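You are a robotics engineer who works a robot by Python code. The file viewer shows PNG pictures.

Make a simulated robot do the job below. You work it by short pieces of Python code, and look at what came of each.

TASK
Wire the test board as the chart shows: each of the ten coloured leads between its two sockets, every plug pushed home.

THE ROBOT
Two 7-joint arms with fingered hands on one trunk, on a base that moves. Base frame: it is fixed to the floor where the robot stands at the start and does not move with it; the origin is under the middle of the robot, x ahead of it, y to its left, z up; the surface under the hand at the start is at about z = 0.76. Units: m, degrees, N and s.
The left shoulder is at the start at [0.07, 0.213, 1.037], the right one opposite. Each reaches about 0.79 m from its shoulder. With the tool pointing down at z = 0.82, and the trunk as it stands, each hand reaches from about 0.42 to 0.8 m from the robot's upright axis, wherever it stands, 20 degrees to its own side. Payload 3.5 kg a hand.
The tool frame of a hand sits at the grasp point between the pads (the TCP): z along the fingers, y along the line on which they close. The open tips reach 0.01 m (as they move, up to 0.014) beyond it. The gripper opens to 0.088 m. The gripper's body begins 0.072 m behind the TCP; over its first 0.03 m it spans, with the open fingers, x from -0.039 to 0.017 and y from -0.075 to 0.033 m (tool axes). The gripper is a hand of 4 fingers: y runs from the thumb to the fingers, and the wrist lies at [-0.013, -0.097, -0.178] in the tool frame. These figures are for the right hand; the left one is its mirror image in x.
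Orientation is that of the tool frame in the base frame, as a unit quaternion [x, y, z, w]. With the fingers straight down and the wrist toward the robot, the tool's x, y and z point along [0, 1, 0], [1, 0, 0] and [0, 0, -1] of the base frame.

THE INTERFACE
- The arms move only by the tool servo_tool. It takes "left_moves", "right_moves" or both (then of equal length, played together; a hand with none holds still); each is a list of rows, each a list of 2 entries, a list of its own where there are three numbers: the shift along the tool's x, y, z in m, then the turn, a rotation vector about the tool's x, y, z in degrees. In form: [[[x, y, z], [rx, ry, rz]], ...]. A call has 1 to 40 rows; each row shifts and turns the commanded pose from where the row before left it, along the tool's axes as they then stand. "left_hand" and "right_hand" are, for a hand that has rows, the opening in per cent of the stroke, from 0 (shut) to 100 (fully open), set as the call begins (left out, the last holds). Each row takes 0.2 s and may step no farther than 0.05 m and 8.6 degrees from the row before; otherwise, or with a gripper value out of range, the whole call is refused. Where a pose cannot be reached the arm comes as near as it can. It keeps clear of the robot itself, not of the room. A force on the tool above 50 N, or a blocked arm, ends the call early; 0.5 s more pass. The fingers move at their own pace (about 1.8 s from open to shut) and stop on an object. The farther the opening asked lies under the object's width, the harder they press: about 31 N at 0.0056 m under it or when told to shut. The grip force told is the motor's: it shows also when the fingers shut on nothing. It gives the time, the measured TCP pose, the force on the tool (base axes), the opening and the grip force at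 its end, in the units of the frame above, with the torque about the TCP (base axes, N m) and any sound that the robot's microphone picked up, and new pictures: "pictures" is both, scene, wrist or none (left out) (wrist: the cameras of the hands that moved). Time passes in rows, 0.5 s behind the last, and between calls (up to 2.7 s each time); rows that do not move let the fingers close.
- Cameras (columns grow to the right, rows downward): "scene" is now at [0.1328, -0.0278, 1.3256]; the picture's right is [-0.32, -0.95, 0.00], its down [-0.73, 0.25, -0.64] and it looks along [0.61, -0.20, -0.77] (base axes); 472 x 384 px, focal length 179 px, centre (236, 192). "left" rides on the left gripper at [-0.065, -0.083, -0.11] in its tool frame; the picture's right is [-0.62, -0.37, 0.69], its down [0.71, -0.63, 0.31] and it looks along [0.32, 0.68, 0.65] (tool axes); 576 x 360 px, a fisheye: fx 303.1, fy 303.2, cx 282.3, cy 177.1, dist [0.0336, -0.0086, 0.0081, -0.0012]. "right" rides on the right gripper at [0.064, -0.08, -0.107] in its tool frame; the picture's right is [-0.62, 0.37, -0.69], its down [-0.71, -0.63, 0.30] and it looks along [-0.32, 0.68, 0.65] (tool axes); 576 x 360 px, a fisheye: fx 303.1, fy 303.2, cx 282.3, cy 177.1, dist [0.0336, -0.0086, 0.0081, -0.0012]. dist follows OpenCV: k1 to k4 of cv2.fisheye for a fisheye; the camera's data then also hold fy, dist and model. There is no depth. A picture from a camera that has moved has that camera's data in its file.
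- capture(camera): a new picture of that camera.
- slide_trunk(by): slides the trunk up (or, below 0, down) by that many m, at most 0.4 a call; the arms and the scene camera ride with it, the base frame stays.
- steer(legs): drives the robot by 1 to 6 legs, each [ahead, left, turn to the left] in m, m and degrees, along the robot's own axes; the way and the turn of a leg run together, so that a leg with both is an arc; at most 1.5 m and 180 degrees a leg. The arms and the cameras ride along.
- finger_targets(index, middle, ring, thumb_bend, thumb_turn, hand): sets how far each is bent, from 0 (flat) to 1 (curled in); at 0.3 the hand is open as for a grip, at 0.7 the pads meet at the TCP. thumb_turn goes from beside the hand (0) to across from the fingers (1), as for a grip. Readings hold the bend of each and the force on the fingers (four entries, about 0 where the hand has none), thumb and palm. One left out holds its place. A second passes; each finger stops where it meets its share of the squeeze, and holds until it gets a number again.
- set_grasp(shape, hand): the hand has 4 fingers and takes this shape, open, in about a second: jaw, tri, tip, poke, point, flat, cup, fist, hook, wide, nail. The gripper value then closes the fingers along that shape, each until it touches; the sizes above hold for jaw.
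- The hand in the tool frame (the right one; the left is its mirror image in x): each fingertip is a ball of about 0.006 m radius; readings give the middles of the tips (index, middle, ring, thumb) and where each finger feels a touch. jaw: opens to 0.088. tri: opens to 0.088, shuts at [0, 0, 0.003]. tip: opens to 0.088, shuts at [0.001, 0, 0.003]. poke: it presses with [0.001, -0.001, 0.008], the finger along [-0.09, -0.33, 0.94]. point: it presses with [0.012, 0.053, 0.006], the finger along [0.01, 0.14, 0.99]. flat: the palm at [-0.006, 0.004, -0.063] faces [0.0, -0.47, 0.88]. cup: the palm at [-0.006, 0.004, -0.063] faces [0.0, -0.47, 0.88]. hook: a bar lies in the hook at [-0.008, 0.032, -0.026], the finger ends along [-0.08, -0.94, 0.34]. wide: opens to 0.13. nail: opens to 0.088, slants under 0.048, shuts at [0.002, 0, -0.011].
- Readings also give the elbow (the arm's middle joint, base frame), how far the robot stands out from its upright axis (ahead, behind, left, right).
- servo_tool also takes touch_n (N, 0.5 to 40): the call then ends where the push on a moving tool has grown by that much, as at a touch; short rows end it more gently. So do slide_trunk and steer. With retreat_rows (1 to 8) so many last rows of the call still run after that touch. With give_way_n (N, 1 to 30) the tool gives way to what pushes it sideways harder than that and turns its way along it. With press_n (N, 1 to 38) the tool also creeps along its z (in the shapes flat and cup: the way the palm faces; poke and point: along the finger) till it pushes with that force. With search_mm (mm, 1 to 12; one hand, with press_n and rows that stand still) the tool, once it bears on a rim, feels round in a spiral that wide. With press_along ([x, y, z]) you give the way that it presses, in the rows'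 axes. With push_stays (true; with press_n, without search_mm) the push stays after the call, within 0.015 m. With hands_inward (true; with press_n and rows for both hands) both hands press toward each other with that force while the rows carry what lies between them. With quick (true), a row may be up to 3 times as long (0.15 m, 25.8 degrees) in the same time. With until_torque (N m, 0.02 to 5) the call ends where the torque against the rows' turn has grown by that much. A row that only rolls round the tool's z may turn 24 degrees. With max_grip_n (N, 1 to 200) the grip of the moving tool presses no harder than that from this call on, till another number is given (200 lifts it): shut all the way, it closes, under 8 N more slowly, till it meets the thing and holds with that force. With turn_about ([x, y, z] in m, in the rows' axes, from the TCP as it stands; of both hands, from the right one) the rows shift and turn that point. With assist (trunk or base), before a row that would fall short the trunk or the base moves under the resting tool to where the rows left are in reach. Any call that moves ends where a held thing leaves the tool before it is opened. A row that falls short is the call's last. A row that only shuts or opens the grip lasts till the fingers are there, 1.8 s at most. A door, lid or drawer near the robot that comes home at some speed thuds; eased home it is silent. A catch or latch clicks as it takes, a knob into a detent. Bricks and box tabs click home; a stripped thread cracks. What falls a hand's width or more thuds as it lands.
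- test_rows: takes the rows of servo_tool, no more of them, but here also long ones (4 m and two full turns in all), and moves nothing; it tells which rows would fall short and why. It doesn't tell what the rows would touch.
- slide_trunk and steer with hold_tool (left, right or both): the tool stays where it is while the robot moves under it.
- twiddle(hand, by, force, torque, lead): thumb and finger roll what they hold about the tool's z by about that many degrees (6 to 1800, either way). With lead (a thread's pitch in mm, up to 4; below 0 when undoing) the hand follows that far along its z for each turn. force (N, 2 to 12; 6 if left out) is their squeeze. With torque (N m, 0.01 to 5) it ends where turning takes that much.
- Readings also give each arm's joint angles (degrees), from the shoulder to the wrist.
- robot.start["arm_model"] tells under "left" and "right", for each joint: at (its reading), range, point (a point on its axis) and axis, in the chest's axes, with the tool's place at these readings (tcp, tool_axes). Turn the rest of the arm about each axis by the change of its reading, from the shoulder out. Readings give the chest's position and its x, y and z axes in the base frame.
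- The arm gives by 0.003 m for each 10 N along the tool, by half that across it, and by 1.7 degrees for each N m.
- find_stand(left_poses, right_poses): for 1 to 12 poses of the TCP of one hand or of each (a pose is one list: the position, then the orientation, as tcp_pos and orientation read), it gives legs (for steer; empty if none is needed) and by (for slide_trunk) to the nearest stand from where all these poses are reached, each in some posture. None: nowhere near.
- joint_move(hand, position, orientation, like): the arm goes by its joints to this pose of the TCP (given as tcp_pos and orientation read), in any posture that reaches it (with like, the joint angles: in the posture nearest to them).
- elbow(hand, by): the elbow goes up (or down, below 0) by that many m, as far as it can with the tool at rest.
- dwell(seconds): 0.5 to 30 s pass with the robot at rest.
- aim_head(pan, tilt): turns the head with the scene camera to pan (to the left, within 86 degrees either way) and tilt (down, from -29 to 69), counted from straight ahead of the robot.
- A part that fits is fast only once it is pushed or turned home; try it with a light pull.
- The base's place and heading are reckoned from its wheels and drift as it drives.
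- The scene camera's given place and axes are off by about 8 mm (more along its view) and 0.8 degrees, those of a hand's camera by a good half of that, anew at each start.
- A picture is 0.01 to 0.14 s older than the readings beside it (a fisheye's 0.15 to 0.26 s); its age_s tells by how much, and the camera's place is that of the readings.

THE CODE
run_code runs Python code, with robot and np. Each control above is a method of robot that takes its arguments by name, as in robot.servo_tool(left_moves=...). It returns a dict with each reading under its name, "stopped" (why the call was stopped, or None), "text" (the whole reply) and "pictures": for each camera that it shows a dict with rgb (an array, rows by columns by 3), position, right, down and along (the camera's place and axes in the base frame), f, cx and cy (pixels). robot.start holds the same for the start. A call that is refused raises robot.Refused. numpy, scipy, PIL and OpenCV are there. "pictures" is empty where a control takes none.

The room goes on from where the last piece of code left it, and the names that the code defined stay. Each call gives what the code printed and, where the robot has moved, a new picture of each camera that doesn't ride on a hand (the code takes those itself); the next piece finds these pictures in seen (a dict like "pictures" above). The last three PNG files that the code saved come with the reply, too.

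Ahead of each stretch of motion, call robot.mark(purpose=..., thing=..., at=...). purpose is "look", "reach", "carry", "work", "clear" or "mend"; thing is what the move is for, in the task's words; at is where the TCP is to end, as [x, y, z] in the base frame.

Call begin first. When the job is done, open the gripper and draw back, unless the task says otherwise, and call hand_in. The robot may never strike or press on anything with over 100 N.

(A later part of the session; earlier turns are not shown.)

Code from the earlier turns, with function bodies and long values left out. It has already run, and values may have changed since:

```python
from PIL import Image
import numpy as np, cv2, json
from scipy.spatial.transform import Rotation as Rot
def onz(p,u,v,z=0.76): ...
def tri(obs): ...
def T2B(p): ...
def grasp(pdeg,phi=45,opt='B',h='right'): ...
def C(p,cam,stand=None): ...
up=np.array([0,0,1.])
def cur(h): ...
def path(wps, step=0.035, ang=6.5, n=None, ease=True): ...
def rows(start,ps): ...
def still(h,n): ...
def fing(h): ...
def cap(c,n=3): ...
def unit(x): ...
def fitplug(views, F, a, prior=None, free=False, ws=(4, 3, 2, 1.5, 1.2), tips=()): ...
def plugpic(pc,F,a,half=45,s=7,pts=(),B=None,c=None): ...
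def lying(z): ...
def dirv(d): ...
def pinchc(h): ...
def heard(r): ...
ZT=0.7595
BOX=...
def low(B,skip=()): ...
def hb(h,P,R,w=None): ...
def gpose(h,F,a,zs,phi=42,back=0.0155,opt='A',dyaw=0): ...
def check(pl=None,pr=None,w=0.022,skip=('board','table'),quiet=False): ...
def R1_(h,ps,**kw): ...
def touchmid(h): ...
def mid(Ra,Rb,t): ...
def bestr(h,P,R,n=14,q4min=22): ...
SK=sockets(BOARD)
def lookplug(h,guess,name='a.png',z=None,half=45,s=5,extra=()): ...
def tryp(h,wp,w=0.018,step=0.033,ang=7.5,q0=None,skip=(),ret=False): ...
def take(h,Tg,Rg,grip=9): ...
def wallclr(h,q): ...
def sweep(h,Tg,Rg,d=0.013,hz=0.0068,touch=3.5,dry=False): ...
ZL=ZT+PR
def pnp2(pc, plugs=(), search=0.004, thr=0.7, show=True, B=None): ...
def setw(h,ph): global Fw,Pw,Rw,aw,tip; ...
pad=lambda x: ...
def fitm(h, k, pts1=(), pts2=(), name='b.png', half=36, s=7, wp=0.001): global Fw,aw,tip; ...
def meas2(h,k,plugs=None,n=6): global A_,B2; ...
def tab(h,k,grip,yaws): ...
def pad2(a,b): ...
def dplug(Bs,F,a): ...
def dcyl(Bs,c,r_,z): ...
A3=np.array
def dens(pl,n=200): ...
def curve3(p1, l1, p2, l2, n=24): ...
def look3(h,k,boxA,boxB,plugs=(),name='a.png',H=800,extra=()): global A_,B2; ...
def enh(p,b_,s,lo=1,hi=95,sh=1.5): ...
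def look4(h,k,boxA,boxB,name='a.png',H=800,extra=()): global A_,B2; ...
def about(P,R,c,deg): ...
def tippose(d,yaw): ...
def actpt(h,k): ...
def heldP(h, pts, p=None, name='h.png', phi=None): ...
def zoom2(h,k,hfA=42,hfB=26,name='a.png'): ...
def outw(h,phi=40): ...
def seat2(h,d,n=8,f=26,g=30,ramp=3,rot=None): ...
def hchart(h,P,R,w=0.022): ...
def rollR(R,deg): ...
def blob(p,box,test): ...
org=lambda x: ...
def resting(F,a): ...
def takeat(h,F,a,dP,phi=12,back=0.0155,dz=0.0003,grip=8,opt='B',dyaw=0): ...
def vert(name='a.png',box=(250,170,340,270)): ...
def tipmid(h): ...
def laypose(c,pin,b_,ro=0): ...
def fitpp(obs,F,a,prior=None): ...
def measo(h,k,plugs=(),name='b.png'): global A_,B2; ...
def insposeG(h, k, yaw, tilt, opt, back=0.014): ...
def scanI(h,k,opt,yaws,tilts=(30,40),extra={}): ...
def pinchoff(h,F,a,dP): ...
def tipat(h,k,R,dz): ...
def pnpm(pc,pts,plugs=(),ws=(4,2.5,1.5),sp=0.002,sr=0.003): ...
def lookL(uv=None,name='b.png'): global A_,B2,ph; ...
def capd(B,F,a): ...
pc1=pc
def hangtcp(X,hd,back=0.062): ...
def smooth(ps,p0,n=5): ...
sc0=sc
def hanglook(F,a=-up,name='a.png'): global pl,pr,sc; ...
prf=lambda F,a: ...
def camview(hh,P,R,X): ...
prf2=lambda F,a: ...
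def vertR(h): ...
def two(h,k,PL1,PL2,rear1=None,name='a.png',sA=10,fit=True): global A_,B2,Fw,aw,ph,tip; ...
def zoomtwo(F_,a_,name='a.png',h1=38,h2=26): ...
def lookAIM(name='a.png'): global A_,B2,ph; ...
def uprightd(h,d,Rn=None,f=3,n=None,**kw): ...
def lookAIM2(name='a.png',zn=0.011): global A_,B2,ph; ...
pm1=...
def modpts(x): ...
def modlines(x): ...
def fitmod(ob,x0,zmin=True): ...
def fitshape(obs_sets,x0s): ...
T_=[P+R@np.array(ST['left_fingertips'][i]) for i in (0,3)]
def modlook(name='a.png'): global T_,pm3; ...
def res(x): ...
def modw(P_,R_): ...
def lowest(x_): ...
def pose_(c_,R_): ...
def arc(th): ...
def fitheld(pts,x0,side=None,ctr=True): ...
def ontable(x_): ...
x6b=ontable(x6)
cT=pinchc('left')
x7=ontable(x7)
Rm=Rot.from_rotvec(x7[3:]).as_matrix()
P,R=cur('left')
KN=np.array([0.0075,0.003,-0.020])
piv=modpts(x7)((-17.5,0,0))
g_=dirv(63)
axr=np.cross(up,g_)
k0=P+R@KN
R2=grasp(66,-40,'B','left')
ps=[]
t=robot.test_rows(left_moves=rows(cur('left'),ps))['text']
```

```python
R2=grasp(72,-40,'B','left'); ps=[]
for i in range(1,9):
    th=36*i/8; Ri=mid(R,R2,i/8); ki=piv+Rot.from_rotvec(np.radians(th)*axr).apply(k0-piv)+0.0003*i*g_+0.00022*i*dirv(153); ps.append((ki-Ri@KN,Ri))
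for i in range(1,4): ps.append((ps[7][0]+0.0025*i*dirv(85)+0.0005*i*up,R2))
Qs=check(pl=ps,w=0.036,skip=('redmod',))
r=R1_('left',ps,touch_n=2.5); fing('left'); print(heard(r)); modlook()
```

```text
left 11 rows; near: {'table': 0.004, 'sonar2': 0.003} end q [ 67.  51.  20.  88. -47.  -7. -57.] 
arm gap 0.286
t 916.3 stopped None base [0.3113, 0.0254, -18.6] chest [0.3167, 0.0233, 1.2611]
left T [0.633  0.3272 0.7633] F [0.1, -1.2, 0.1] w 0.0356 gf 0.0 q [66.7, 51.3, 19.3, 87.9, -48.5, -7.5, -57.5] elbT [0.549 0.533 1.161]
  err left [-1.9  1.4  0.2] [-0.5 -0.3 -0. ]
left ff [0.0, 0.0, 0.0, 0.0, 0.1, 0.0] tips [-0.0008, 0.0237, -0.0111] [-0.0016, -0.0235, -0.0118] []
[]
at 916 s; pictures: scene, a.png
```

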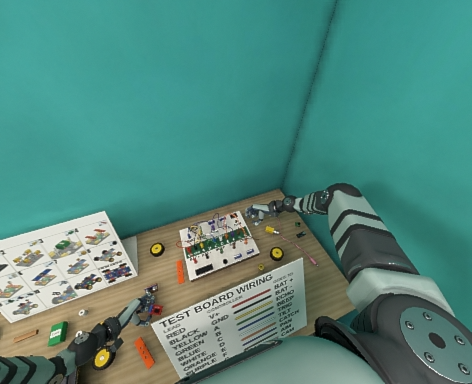

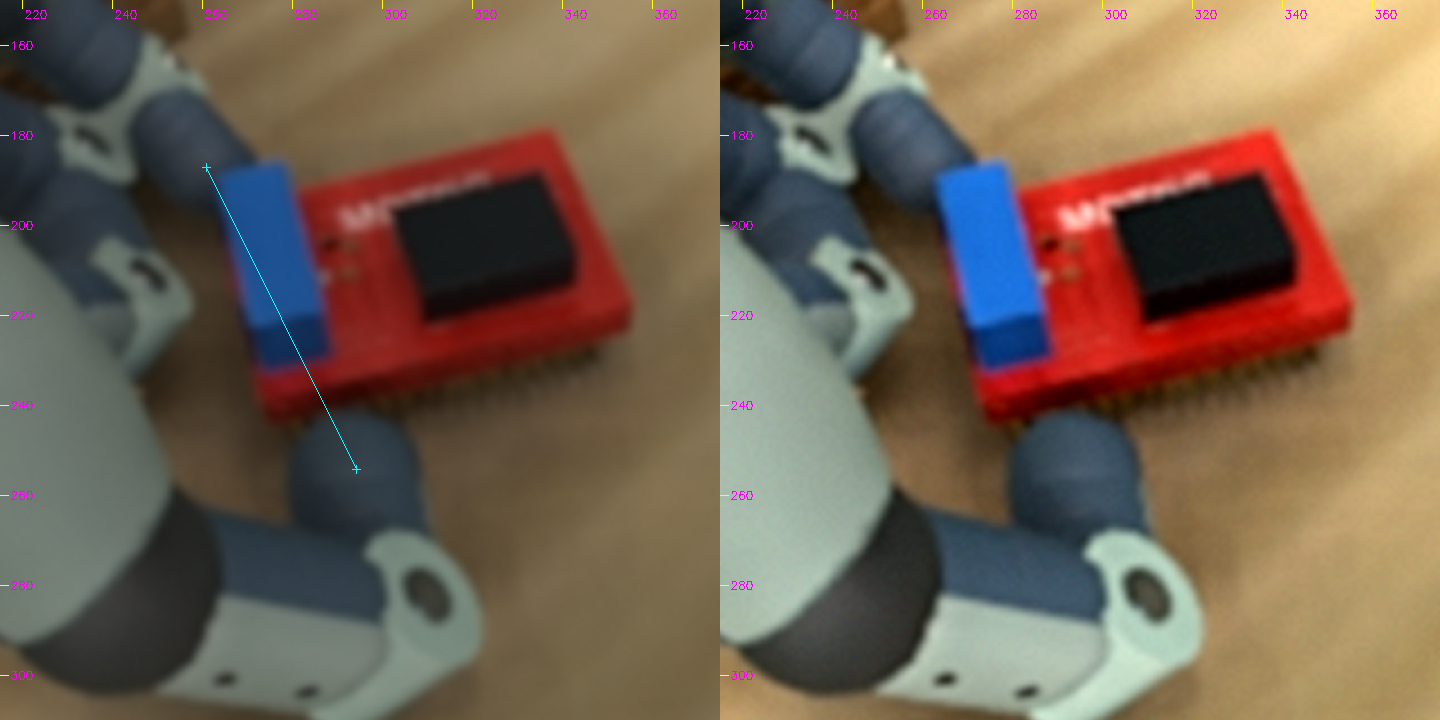

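```python
x0_=np.r_[0.635,0.318,ZT,0,0,np.radians(63)]
pts=[((-20.2,-13.4,13),(338,178.5)),((-20.2,13.4,13),(355.5,216)),((20.2,13.4,13),(272,237.5)),((19.9,-11.2,21.7),(263,188)),((11.5,-11.2,21.7),(278.5,186)),((19.9,11.2,21.7),(270.5,220.5)),((11.5,11.2,21.7),(286,219)),((-20.2,13.4,6.5),(355,223))]
x8=fitheld(pts,x0_,ctr=False); x8=ontable(x8); Rm=Rot.from_rotvec(x8[3:]).as_matrix(); print(x8[:3],np.degrees(np.arctan2(Rm[1,0],Rm[0,0])),[np.round(Rm.T@(t_-x8[:3])*1e3,1) for t_ in T_])
```

```text
[0.6272 0.3178 0.7612] [[0.483, 0.875, -0.035], [-0.874, 0.484, 0.051], [0.061, 0.006, 0.998]] [ 0.2  0.3 -0.5 -0.5  0.9 -0.4 -0.3  0.8  0.3 -1.3 -1.4  1.7  1.  -1.3
 -0.1  0.8  0.2]
tips [array([ 21.5, -21.8,  13.1]), array([12.4, 24.5, 11.2])] lowest 0.5
[0.62747814 0.31765309 0.76078782] 61.111845282572 [array([ 21.5, -21.5,  13.5]), array([12.5, 24.8, 11.6])]
at 916 s; pictures: b.png
```

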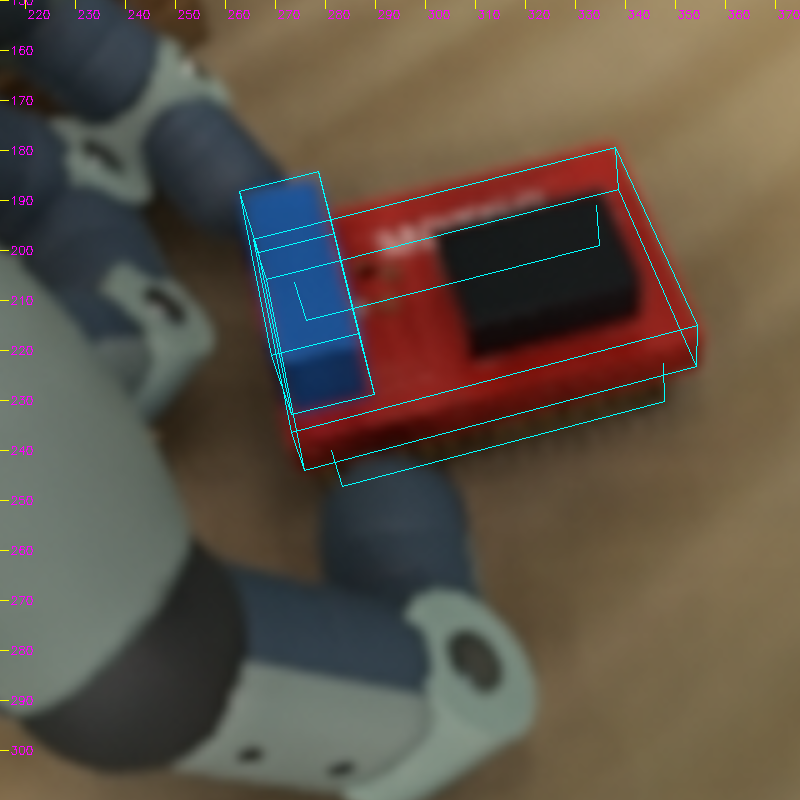

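```python
P,R=cur('left'); cT=pinchc('left'); c0=P+R@cT; R2=grasp(72,-33,'B','left'); c1=c0-0.0045*dirv(61)-0.0018*up-0.001*dirv(151)
ps=path([(P,R),pose_(c1,R2)],n=3); Qs=check(pl=ps,w=0.036,skip=('redmod',))
r=R1_('left',ps); r=R1_('left',still('left',2),left_hand=0,max_grip_n=3); fing('left'); modlook()
```

```text
left 3 rows; near: {'table': 0.004, 'sonar2': 0.005} end q [ 71.  50.  17.  95. -44.   2. -64.] 
arm gap 0.286
t 917.3 stopped None base [0.3113, 0.0254, -18.6] chest [0.3166, 0.0232, 1.2611]
left T [0.6329 0.3232 0.7617] F [-0.9, 0.3, 1.0] w 0.0356 gf 0.0 q [71.1, 50.8, 16.6, 95.3, -44.8, 2.5, -64.4] elbT [0.558 0.533 1.173]
  err left [ 0.9 -0.8  1. ] [ 0.2 -0.1  0.4]
t 918.6 stopped None base [0.3113, 0.0254, -18.6] chest [0.3167, 0.0233, 1.2611]
left T [0.633  0.3233 0.7617] F [0.2, 0.3, 0.3] w 0.025 gf 2.8 q [71.1, 50.7, 16.6, 95.3, -44.8, 2.4, -64.3] elbT [0.558 0.533 1.173]
  err left [0.1 0.  0. ] [-0.2 -0.  -0.1]
left ff [2.5, 0.0, 0.1, 0.0, 2.6, 0.0] tips [-0.0021, 0.0181, -0.0107] [-0.0023, -0.0193, -0.0127] ['left_touch: [[-0.0009, 0.0139, -0.011], -, -, [-0.0024, -0.0143, -0.0113]]']
at 919 s; pictures: scene, a.png
```

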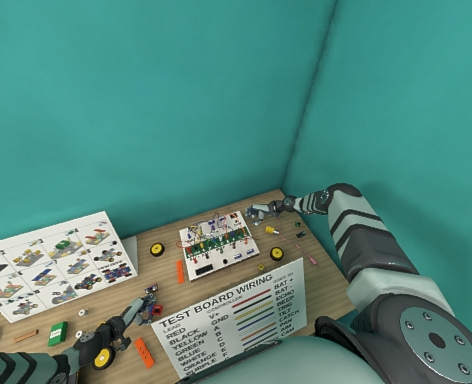

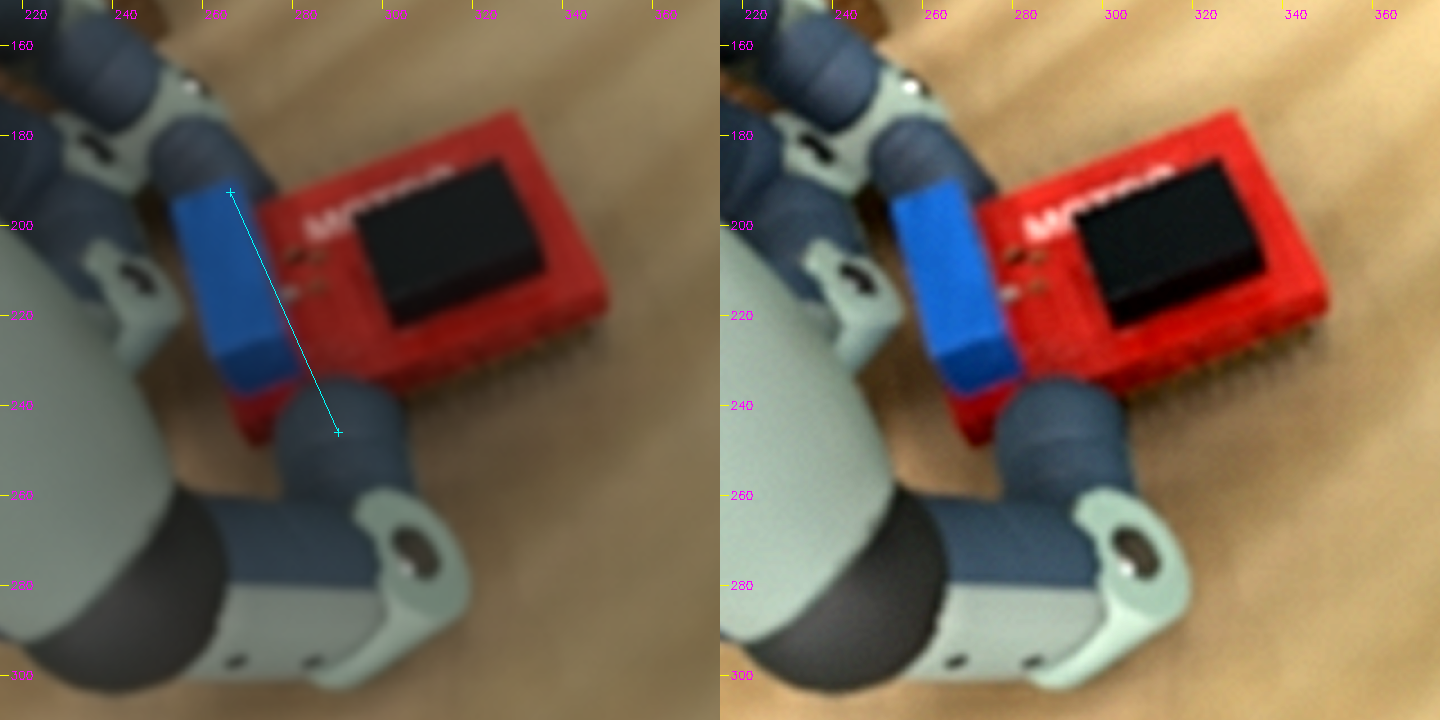

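```python
x9=fitheld([((-20.2,-13.4,13),(329.5,174)),((-20.2,13.4,13),(350.5,213.5)),((20.2,13.4,13),(267.5,243)),((19.9,-11.2,21.7),(253,194)),((11.5,-11.2,21.7),(268,189.5)),((19.9,11.2,21.7),(262.5,227.5)),((11.5,11.2,21.7),(278,223))],x8,ctr=True)
Rm=Rot.from_rotvec(x9[3:]).as_matrix(); yw=np.degrees(np.arctan2(Rm[1,0],Rm[0,0])); print(yw)
P,R=cur('left'); Qz=Rot.from_euler('z',90-yw,degrees=True).as_matrix(); ctr=A3([0.6235,0.3225,x9[2]])
ps=[]
for i in range(1,7):
    s_=[0.1,0.28,0.5,0.72,0.9,1][i-1]; Qi=Rot.from_euler('z',(90-yw)*s_,degrees=True).as_matrix(); ps.append((x9[:3]+(ctr-x9[:3])*s_+Qi@(P-x9[:3])+0.0008*np.sin(np.pi*s_)*up,Qi@R))
Qs=check(pl=ps,w=0.028,skip=('redmod',)); t=robot.test_rows(left_moves=rows(cur('left'),ps))['text']; print(t[:22])
if t.startswith('every'):
    r=R1_('left',ps); fing('left'); modlook()
```

```text
[0.6272 0.3168 0.7618] [[0.422, 0.906, 0.002], [-0.906, 0.422, 0.044], [0.039, -0.02, 0.999]] [ 0.3  0.9 -1.1 -0.9  0.   0.  -0.1  0.1  0.8 -1.3 -1.1  1.5  1.1 -0.4
 -0.5]
tips [array([ 14.6, -19.4,  10.9]), array([10.8, 17.8, 11. ])] lowest 1.7
65.02453811664333
left 6 rows; near: {'table': 0.005, 'sonar2': 0.011} end q [ 60.  54.  24. 103. -55.  24. -63.] 
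arm gap 0.286
every row is in reach

t 920.2 stopped None base [0.3113, 0.0254, -18.6] chest [0.3163, 0.0233, 1.2612]
left T [0.6254 0.3318 0.761 ] F [-0.1, -0.6, 0.8] w 0.0243 gf 3.0 q [60.9, 54.0, 23.3, 103.2, -54.5, 24.0, -62.8] elbT [0.532 0.541 1.149]
  err left [-0.6  1.1 -0.7] [ 0.5  0.4 -0.2]
left ff [2.6, 0.1, 0.1, 0.0, 2.7, 0.1] tips [-0.0021, 0.0181, -0.0107] [-0.0022, -0.0192, -0.0108] ['left_touch: [[-0.0014, 0.0139, -0.0105], -, -, [-0.0023, -0.0146, -0.0109]]']
at 920 s; pictures: scene, b.png, a.png
```

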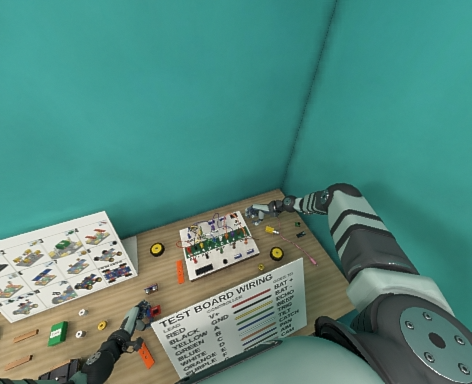

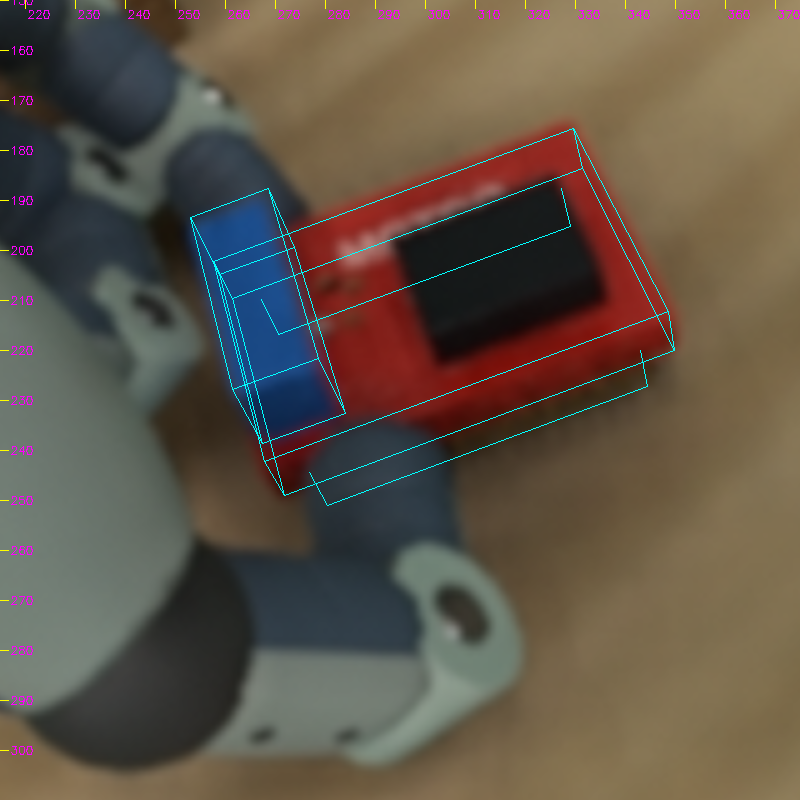

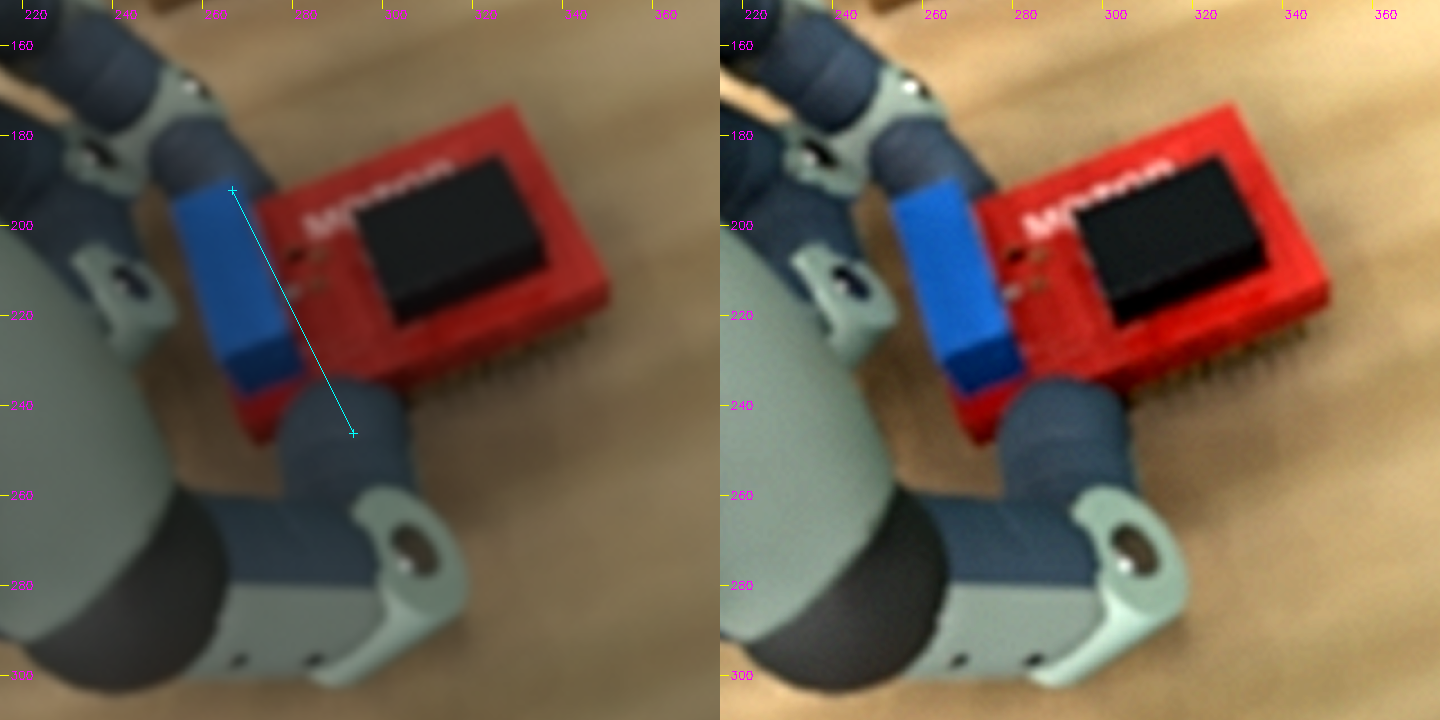

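```python
BOX['redmod']=(0.608,0.639,0.30,0.345,0.783)
P,R=cur('left'); RL=grasp(55,-20,'B','left'); PLk=A3([0.78,0.07,1.01])
print(camview('left',PLk,RL,SK['H']),camview('left',PLk,RL,SK['CAM']),camview('left',PLk,RL,A3([0.75,-0.25,0.77])))
wp=[(P,R),(P+np.array([0,0.006,0.03]),R),(A3([0.64,0.34,0.88]),mid(R,RL,0.25)),(A3([0.71,0.23,0.99]),mid(R,RL,0.7)),(PLk,RL)]
ps,Q=tryp('left',wp,w=0.036,skip=('redmod',),ret=True); ps=[(P,R),(P,R)]+ps
t=robot.test_rows(left_moves=rows(cur('left'),ps))['text']; print(t[:22]); Qs=check(pl=ps,w=0.036,skip=('redmod',))
if t.startswith('every'):
    robot.mark(purpose='clear',thing='let go of the red module',at=list(T2B(PLk)))
    r=R1_('left',ps,left_hand=40); print(heard(r))
    sc=C(cap('scene',10),'scene'); Image.fromarray(np.hstack([enh(sc0,(130,275,185,340),12,sh=0.8,hi=99),enh(sc,(130,275,185,340),12,sh=0.8,hi=99)])).save('a.png')
    pl=C(cap('left',5),'left'); Image.fromarray(enh(pl,(200,0,576,360),3,sh=0.6,hi=99)).save('b.png')
```

```text
(array([409., 178.]), 0.408, array([0.691, 0.102, 1.14 ])) (array([363., 178.]), 0.421, array([0.691, 0.102, 1.14 ])) (array([461., 109.]), 0.514, array([0.691, 0.102, 1.14 ]))
16 rows {'chart': 0.058} {} end [120.  14.  36. 106.   4.   5. -27.] lim [ 39.  37. 111.  10.  31.  91. 100.] dq 17 
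every row is in reach

left 18 rows; near: {'table': 0.005} end q [120.  14.  36. 106.   4.   5. -27.] 
arm gap 0.248
t 925.1 stopped None base [0.3113, 0.0254, -18.6] chest [0.3167, 0.0218, 1.2618]
left T [0.7791 0.0692 1.0126] F [0.2, -0.5, -0.6] w 0.0349 gf 0.1 q [116.0, 20.4, 44.4, 107.5, 12.4, 6.2, -31.0] elbT [0.643 0.387 1.366]
  err left [-0.9 -0.8  2.6] [-0.  -0.1  0.2]
[]
at 925 s; pictures: scene, a.png, b.png
```

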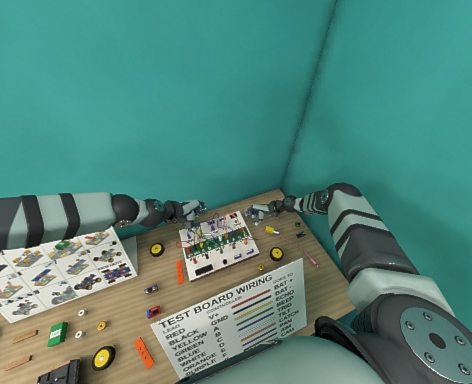

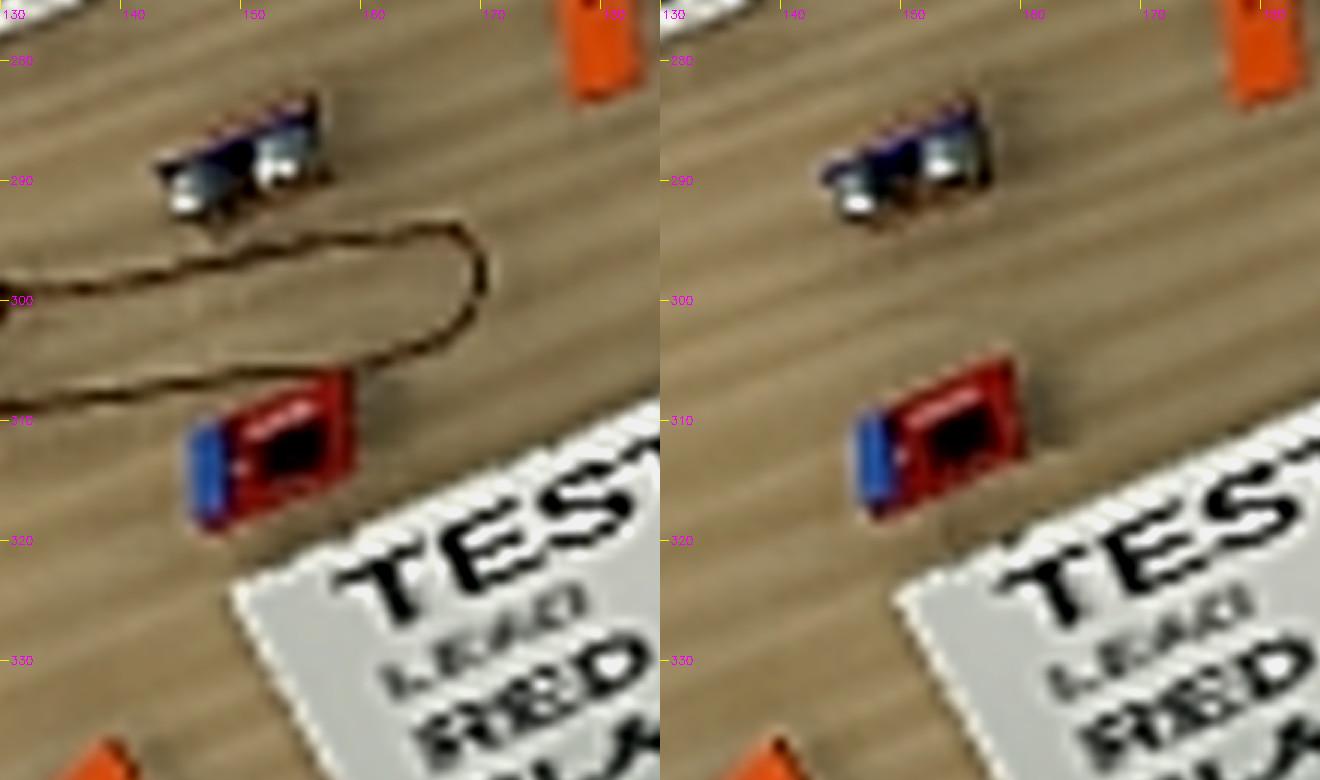

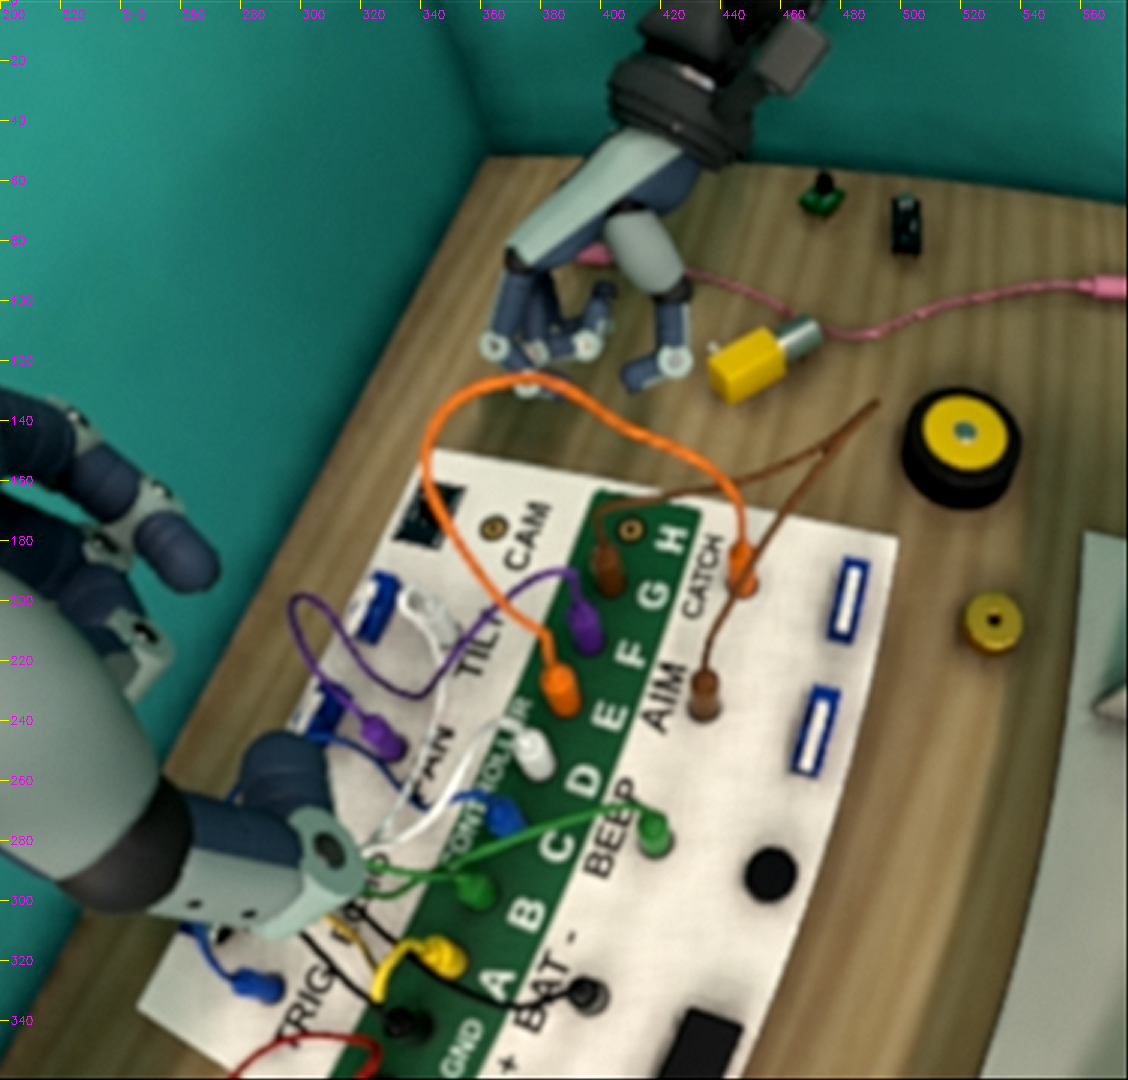

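```python
scanI('right','H','B',range(30,136,15),tilts=(30,40))
print(); scanI('right','CAM','B',range(30,136,15),tilts=(30,40),extra={'H':'pink'})
print(); scanI('right','CAM','A',range(-10,91,15),tilts=(30,40),extra={'H':'pink'})
print(); scanI('left','CAM','B',range(-135,-29,15),tilts=(30,40),extra={'H':'pink'})
print(); scanI('left','CAM','A',range(-60,31,15),tilts=(30,40),extra={'H':'pink'})
```

```text
H r B   30 | t30 G 0.001/17 arm 0.064 | t40 G 0.002/17 arm 0.043
H r B   45 | t30 G 0.007/16 arm 0.045 | t40 G 0.008/16 arm 0.030
H r B   60 | t30 CATCH 0.010/19 arm 0.038 | t40 CATCH 0.010/19 arm 0.052
H r B   75 | t30 CATCH 0.011/17 arm 0.058 | t40 CATCH 0.011/17 arm 0.050
H r B   90 | t30 CATCH 0.014/17 arm 0.076 | t40 CATCH 0.014/17 arm 0.068
H r B  105 | t30 G 0.017/24 arm 0.094 | t40 G 0.017/24 arm 0.080
H r B  120 | t30 G 0.013/24 arm 0.102 | t40 G 0.013/24 arm 0.083
H r B  135 | t30 G 0.010/24 arm 0.096 | t40 G 0.010/24 arm 0.063

CAM r B   30 | t30 mCAM 0.009/24 arm 0.111 | t40 H 0.000/5 arm 0.092
CAM r B   45 | t30 mCAM 0.006/25 arm 0.084 | t40 H 0.004/4 arm 0.078
CAM r B   60 | t30 mCAM 0.004/25 arm 0.074 | t40 mCAM 0.004/25 arm 0.094
CAM r B   75 | t30 mCAM 0.004/25 arm 0.089 | t40 mCAM 0.003/25 arm 0.068
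CAM r B   90 | t30 mCAM 0.003/24 arm 0.097 | t40 mCAM 0.003/25 arm 0.076
CAM r B  105 | t30 mCAM 0.003/25 arm 0.099 | t40 mCAM -0.000/44
CAM r B  120 | t30 mCAM 0.004/25 arm 0.080 | t40 mCAM -0.001/44
CAM r B  135 | t30 mCAM 0.004/25 arm -1.000 | t40 mCAM -0.001/44

CAM r A  -10 | t30 TILT 0.013/29 arm 0.128 | t40 TILT 0.013/29 arm 0.116
CAM r A    5 | t30 mCAM 0.012/17 arm 0.109 | t40 mCAM 0.012/17 arm 0.108
CAM r A   20 | t30 mCAM 0.005/17 arm 0.100 | t40 mCAM 0.005/17 arm 0.068
CAM r A   35 | t30 mCAM 0.000/17 arm 0.014 | t40 mCAM 0.000/17 arm 0.065
CAM r A   50 | t30 mCAM -0.001/17 | t40 mCAM -0.001/17
CAM r A   65 | t30 mCAM -0.001/17 | t40 mCAM -0.001/17
CAM r A   80 | t30 mCAM -0.001/17 | t40 mCAM -0.001/17

CAM l B -135 | t30 mCAM 0.004/25 arm -1.000 | t40 mCAM -0.001/44
CAM l B -120 | t30 mCAM 0.004/25 arm -1.000 | t40 mCAM 0.001/44 arm -1.000
CAM l B -105 | t30 sTILT -0.000/44 | t40 sTILT -0.001/44
CAM l B  -90 | t30 sTILT 0.002/44 arm 0.065 | t40 TILT -0.003/7
CAM l B  -75 | t30 TILT -0.001/11 | t40 TILT -0.007/11
CAM l B  -60 | t30 TILT -0.000/11 | t40 TILT -0.003/11
CAM l B  -45 | t30 mCAM 0.006/25 arm -1.000 | t40 F 0.004/5 arm -1.000
CAM l B  -30 | t30 mCAM 0.009/24 arm -1.000 | t40 G 0.000/5 arm -1.000

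CAM l A  -60 | t30 mCAM -0.000/17 | t40 mCAM -0.001/17
CAM l A  -45 | t30 mCAM 0.002/16 arm -1.000 | t40 mCAM 0.002/16 arm -1.000
CAM l A  -30 | t30 mCAM 0.006/16 arm -1.000 | t40 C -0.001/12
CAM l A  -15 | t30 TILT 0.011/19 arm -1.000 | t40 TILT 0.010/19 arm 0.049
CAM l A    0 | t30 TILT 0.012/17 arm -1.000 | t40 BEEP 0.010/12 arm 0.047
CAM l A   15 | t30 mCAM 0.012/24 arm 0.025 | t40 AIM 0.004/12 arm 0.020
CAM l A   30 | t30 mCAM 0.009/24 arm -1.000 | t40 mCAM 0.009/24 arm -1.000
at 925 s; pictures: none, as the robot has not moved
```

```python
pl=pnp2(C(cap('left',8),'left'),('G','F','E','AIM','CATCH','BEEP')); sc=C(cap('scene',10),'scene')
Image.fromarray(np.hstack([enh(pl,(425,80,515,150),9,sh=0.7,hi=99)[:630],enh(sc,(255,205,300,250),14,sh=0.8,hi=99)[:630]])).save('a.png')
for uv in ((272,207),(275,215),(278,222),(279.5,230),(281,236),(288,240),(296,245),(304,251),(309,256),(316,264)): print(uv,np.round(onz(sc,*uv,ZT+0.002),3))
for uv in ((430,91),(455,100),(482,112),(505,105),(540,96),(565,95)): print('L',uv,np.round(onz(pl,*uv,ZT+0.002),3))
X,e=tri([(pl,470,109),(sc,278,232)]); print('can end',np.round(X,3),e)
X,e=tri([(pl,492,134),(sc,265,240)]); print(X,e)
```

```text
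pnp2 ['H', 'CAM'] [-0.9  1.3  0.6] [-0.24 -0.09  0.01]
(272, 207) [ 0.88  -0.298  0.762]
(275, 215) [ 0.83  -0.289  0.762]
(278, 222) [ 0.789 -0.282  0.761]
(279.5, 230) [ 0.747 -0.267  0.762]
(281, 236) [ 0.718 -0.258  0.762]
(288, 240) [ 0.688 -0.278  0.762]
(296, 245) [ 0.654 -0.299  0.762]
(304, 251) [ 0.618 -0.316  0.762]
(309, 256) [ 0.591 -0.323  0.762]
(316, 264) [ 0.552 -0.33   0.762]
L (430, 91) [ 0.814 -0.288  0.762]
L (455, 100) [ 0.767 -0.274  0.761]
L (482, 112) [ 0.718 -0.255  0.762]
L (505, 105) [ 0.682 -0.278  0.762]
L (540, 96) [ 0.623 -0.312  0.762]
L (565, 95) [ 0.578 -0.325  0.762]
can end [ 0.738 -0.252  0.767] [array([-0.1, -0.1]), array([-0. ,  0.1])]
[ 0.69730066 -0.15216082  0.83774466] [array([-1. , -1.3]), array([-0.1,  0.5])]
at 925 s; pictures: a.png
```

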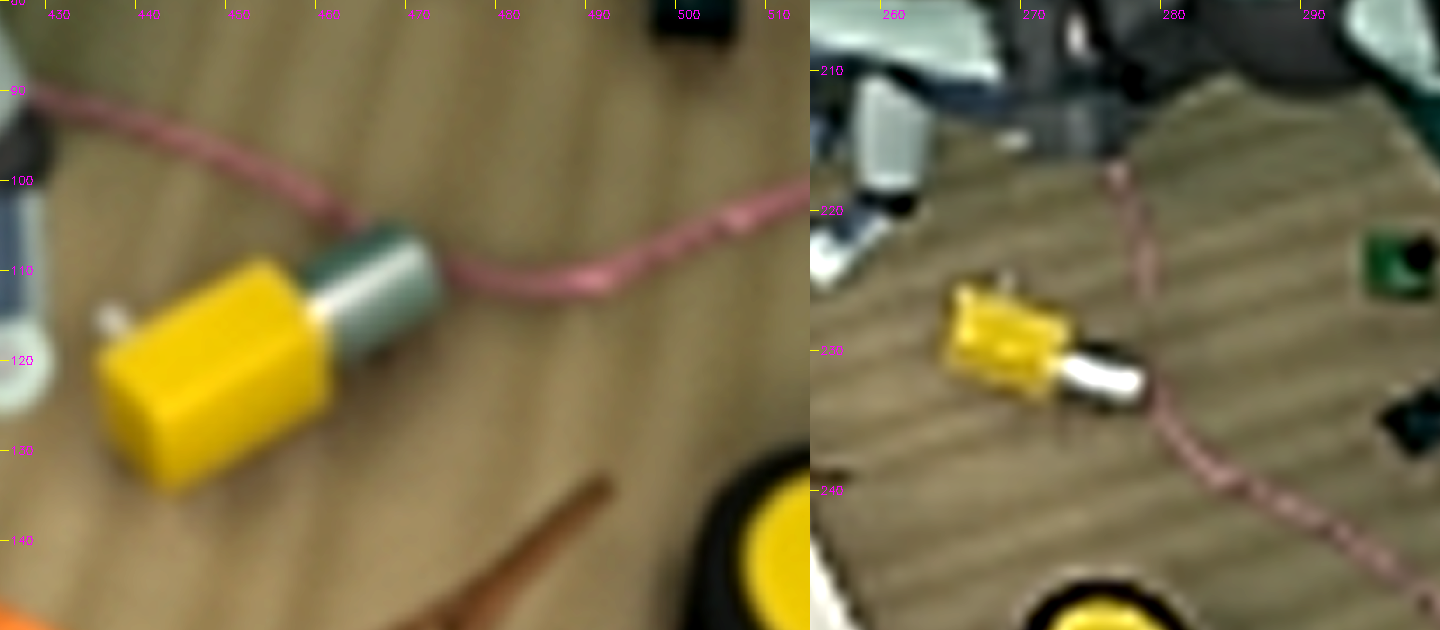

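```python
h='right'
n1=onz(sc,315.5,263.5,ZL); r1=onz(sc,311,258,ZL); a=unit(n1-r1); F,a,q=fitplug([(sc,None)],n1,a,prior=lying(ZL),ws=(1.5,1.2,1.0)); print(F,np.degrees(np.arctan2(a[1],a[0])),q); FP1=(F,a)
Image.fromarray(plugpic(sc,F,a,20,14)).save('a.png')
P,R=cur(h)
for dy,phi in ((0,30),(-15,30),(-15,38),(0,38),(-25,38),(10,30)):
    Tg,Rg=gpose(h,F,a,ZT,phi,0.017,'B',dy); b=bestr(h,Tg,Rg,n=6); lo=low(hb(h,Tg,Rg,0.022),('table',)); ms=sorted(lo,key=lambda x:lo[x][0])[:2]
    print(dy,phi,round(b[0],3),b[1] if b[1] is None else np.round(b[1]),[(m,round(lo[m][0]*1e3,1),lo[m][1]) for m in ms],hchart(h,Tg,Rg))
    wp=[(P,R),(A3([0.80,-0.20,0.87]),mid(R,Rg,0.2)),(A3([0.68,-0.29,0.87]),mid(R,Rg,0.7)),(Tg+0.04*up,Rg),(Tg,Rg)]
    ps,Q=tryp(h,wp,ret=True,skip=('table',)); print('    ',robot.test_rows(right_moves=rows(cur(h),ps))['text'][:200].split('\n')[0])
```

```text
[ 0.55430296 -0.32621136  0.7651998 ] -169.74095535084183 [(36, 35)]
0 30 0.036 [73. 32. 39. 82. 75. 17. 40.] [('wheelR', 18.7, 12), ('motorR', 56.3, 12)] (0.05, 0)
18 rows {'chart': 0.036, 'rwall': 0.06} {} end [82.  6. -3. 89. 41. -5. 61.] lim [ 55.  29. 138.  33.  37.  98. 110.] dq 10 
     every row is in reach
-15 30 0.064 [73. 31. 38. 74. 75.  3. 43.] [('wheelR', 22.4, 12), ('motorR', 37.7, 12)] (0.069, 0)
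20 rows {'chart': 0.062, 'rwall': 0.061} {} end [ 82.   9.  -2.  83.  39. -18.  66.] lim [ 55.  32. 138.  38.  37.  97. 106.] dq 10 
     every row is in reach
-15 38 0.06 [70. 25. 36. 62. 77. -6. 34.] [('wheelR', 11.8, 12), ('motorR', 22.4, 12)] (0.079, 0)
20 rows {'chart': 0.065, 'rwall': 0.062} {'wheelR': 0.012} end [ 78.   6.  -6.  75.  39. -30.  60.] lim [ 56.  29. 138.  43.  37.  85. 112.] dq 10 
     every row is in reach
0 38 0.051 [71. 26. 37. 73. 78.  8. 33.] [('wheelR', 3.0, 12), ('motorR', 43.1, 12)] (0.056, 0)
19 rows {'chart': 0.05, 'rwall': 0.062} {'wheelR': 0.003} end [ 79.   3.  -6.  83.  42. -16.  56.] lim [ 56.  26. 138.  37.  37.  98. 115.] dq 10 
     every row is in reach
-25 38 0.061 [ 69.  24.  34.  55.  77. -17.  34.] [('motorR', 15.7, 12), ('wheelR', 32.6, 12)] (0.095, 0)
21 rows {'chart': 0.07, 'rwall': 0.061} {} end [ 78.   9.  -5.  70.  38. -39.  63.] lim [ 56.  32. 138.  46.  37.  76. 109.] dq 9 
     every row is in reach
10 30 0.016 [73. 33. 38. 86. 75. 26. 37.] [('wheelR', 18.7, 12), ('pcb2', 72.3, 9)] (0.039, 0)
17 rows {'chart': 0.016, 'rwall': 0.059} {} end [81.  5. -3. 93. 43.  4. 58.] lim [ 55.  28. 137.  31.  37.  98. 113.] dq 11 
     every row is in reach
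at 925 s; pictures: scene, a.png
```

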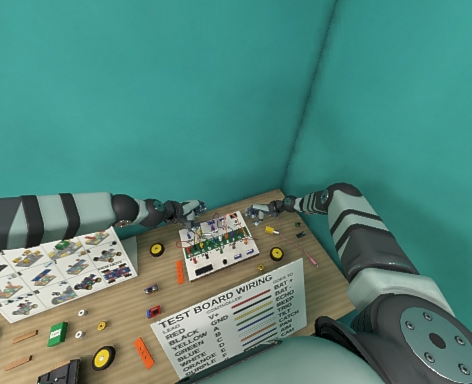

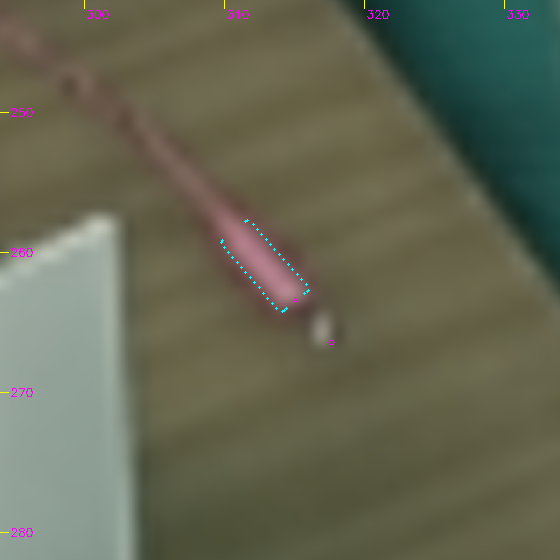

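```python
Tg,Rg=gpose(h,F,a,ZT,32,0.017,'B',-4)
wp=[(P,R),(A3([0.80,-0.20,0.87]),mid(R,Rg,0.2)),(A3([0.68,-0.29,0.87]),mid(R,Rg,0.7)),(Tg+0.04*up,Rg)]
ps,Q=tryp(h,wp,ret=True,skip=('table',)); Qs=check(pr=ps)
t=robot.test_rows(right_moves=rows(cur(h),ps+[(Tg,Rg)]))['text']; print(t[:22])
if t.startswith('every'):
    robot.mark(purpose='reach',thing='pink lead plug',at=list(T2B(Tg)))
    r=R1_(h,ps+[ps[-1]],right_hand=25)
    out,pc1=lookplug(h,[FP1],half=50,s=6)
```

```text
18 rows {'chart': 0.052, 'rwall': 0.061} {} end [ 89.   7.  -4.  95.  41. -10.  62.] lim [ 55.  30. 138.  37.  37.  98. 110.] dq 10 
right 18 rows; near: {} end q [ 89.   7.  -4.  95.  41. -10.  62.] 
arm gap 0.199
every row is in reach

t 929.8 stopped None base [0.3113, 0.0254, -18.6] chest [0.3167, 0.0222, 1.2618]
right T [ 0.5634 -0.326   0.7959] F [-0.9, -0.3, 0.2] w 0.0216 gf 0.0 q [89.6, 6.3, -3.6, 96.2, 41.0, -9.2, 62.2] elbT [ 0.644 -0.158  1.232]
  err right [-0.3 -0.  -1.8] [-0.  -0.2  0.2]
[ 0.5558 -0.329   0.7652] yaw -171.3 [(20, 20)]
at 930 s; pictures: scene, a.png
```

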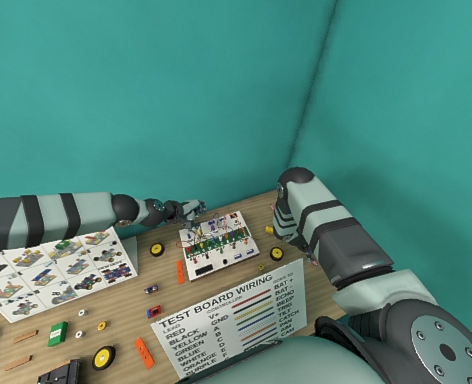

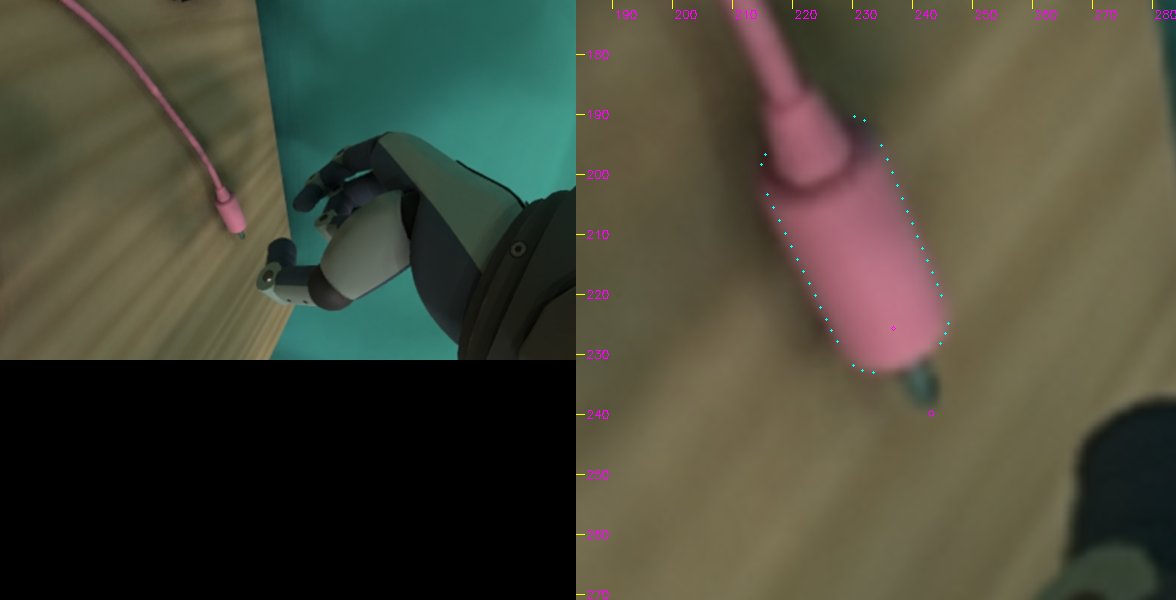

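```python
F,a=out[0]; F=F+np.array([-0.0003,0.0006,0]); a=dirv(-171)
Tg,Rg=gpose(h,F,a,ZT,32,0.0168,'B',-1)
ok=take(h,Tg,Rg,grip=9); print(ok,outw(h) if touchmid(h) is not None else None)
p=cap(h,4); Image.fromarray(enh(C(p,h),(230,150,350,280),7,sh=0.6,hi=98)).save('a.png')
```

```text
t 932.6 stopped stopped in row 10 (right hand): the force on the tool changed by as much as was asked; the commanded pose now lies on the row's line, as far along as the tool got base [0.3113, 0.0254, -18.6] chest [0.3167, 0.0223, 1.2618]
right T [ 0.5645 -0.3293  0.7572] F [-0.9, 0.8, 0.5] w 0.0224 gf 0.1 q [81.9, 5.9, -3.8, 87.3, 40.3, -10.1, 61.1] elbT [ 0.639 -0.153  1.191]
  err right [-0.3 -0.5  7.5] [ 0.1  0.  -0.5]
touch z of pinch 0.7652 vs plan 0.7657
right ff [0.1, 0.0, 0.0, 0.0, 0.5, 0.0] tips [0.0019, 0.0168, -0.0113] [0.0019, -0.0178, -0.0111] ['right_touch: [-, -, -, [0.0056, -0.0138, -0.0053]]']
t 935.1 stopped None base [0.3113, 0.0254, -18.6] chest [0.3169, 0.0222, 1.2607]
right T [ 0.5646 -0.3295  0.7589] F [0.7, 0.3, 3.2] w 0.0076 gf 9.2 q [81.9, 5.9, -3.8, 87.1, 40.3, -10.2, 61.0] elbT [ 0.637 -0.149  1.19 ]
  err right [ 0.1 -0.2  1.7] [-0.1  0.1  0. ]
right ff [10.9, 0.0, 0.1, 0.0, 7.7, 0.0] tips [0.0028, 0.0079, -0.0115] [0.0012, -0.012, -0.0114] ['right_touch: [[0.0015, 0.004, -0.0067], -, -, [0.0016, -0.0075, -0.0098]]']
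True [ 2.1 -2.5]
at 935 s; pictures: scene, a.png
```

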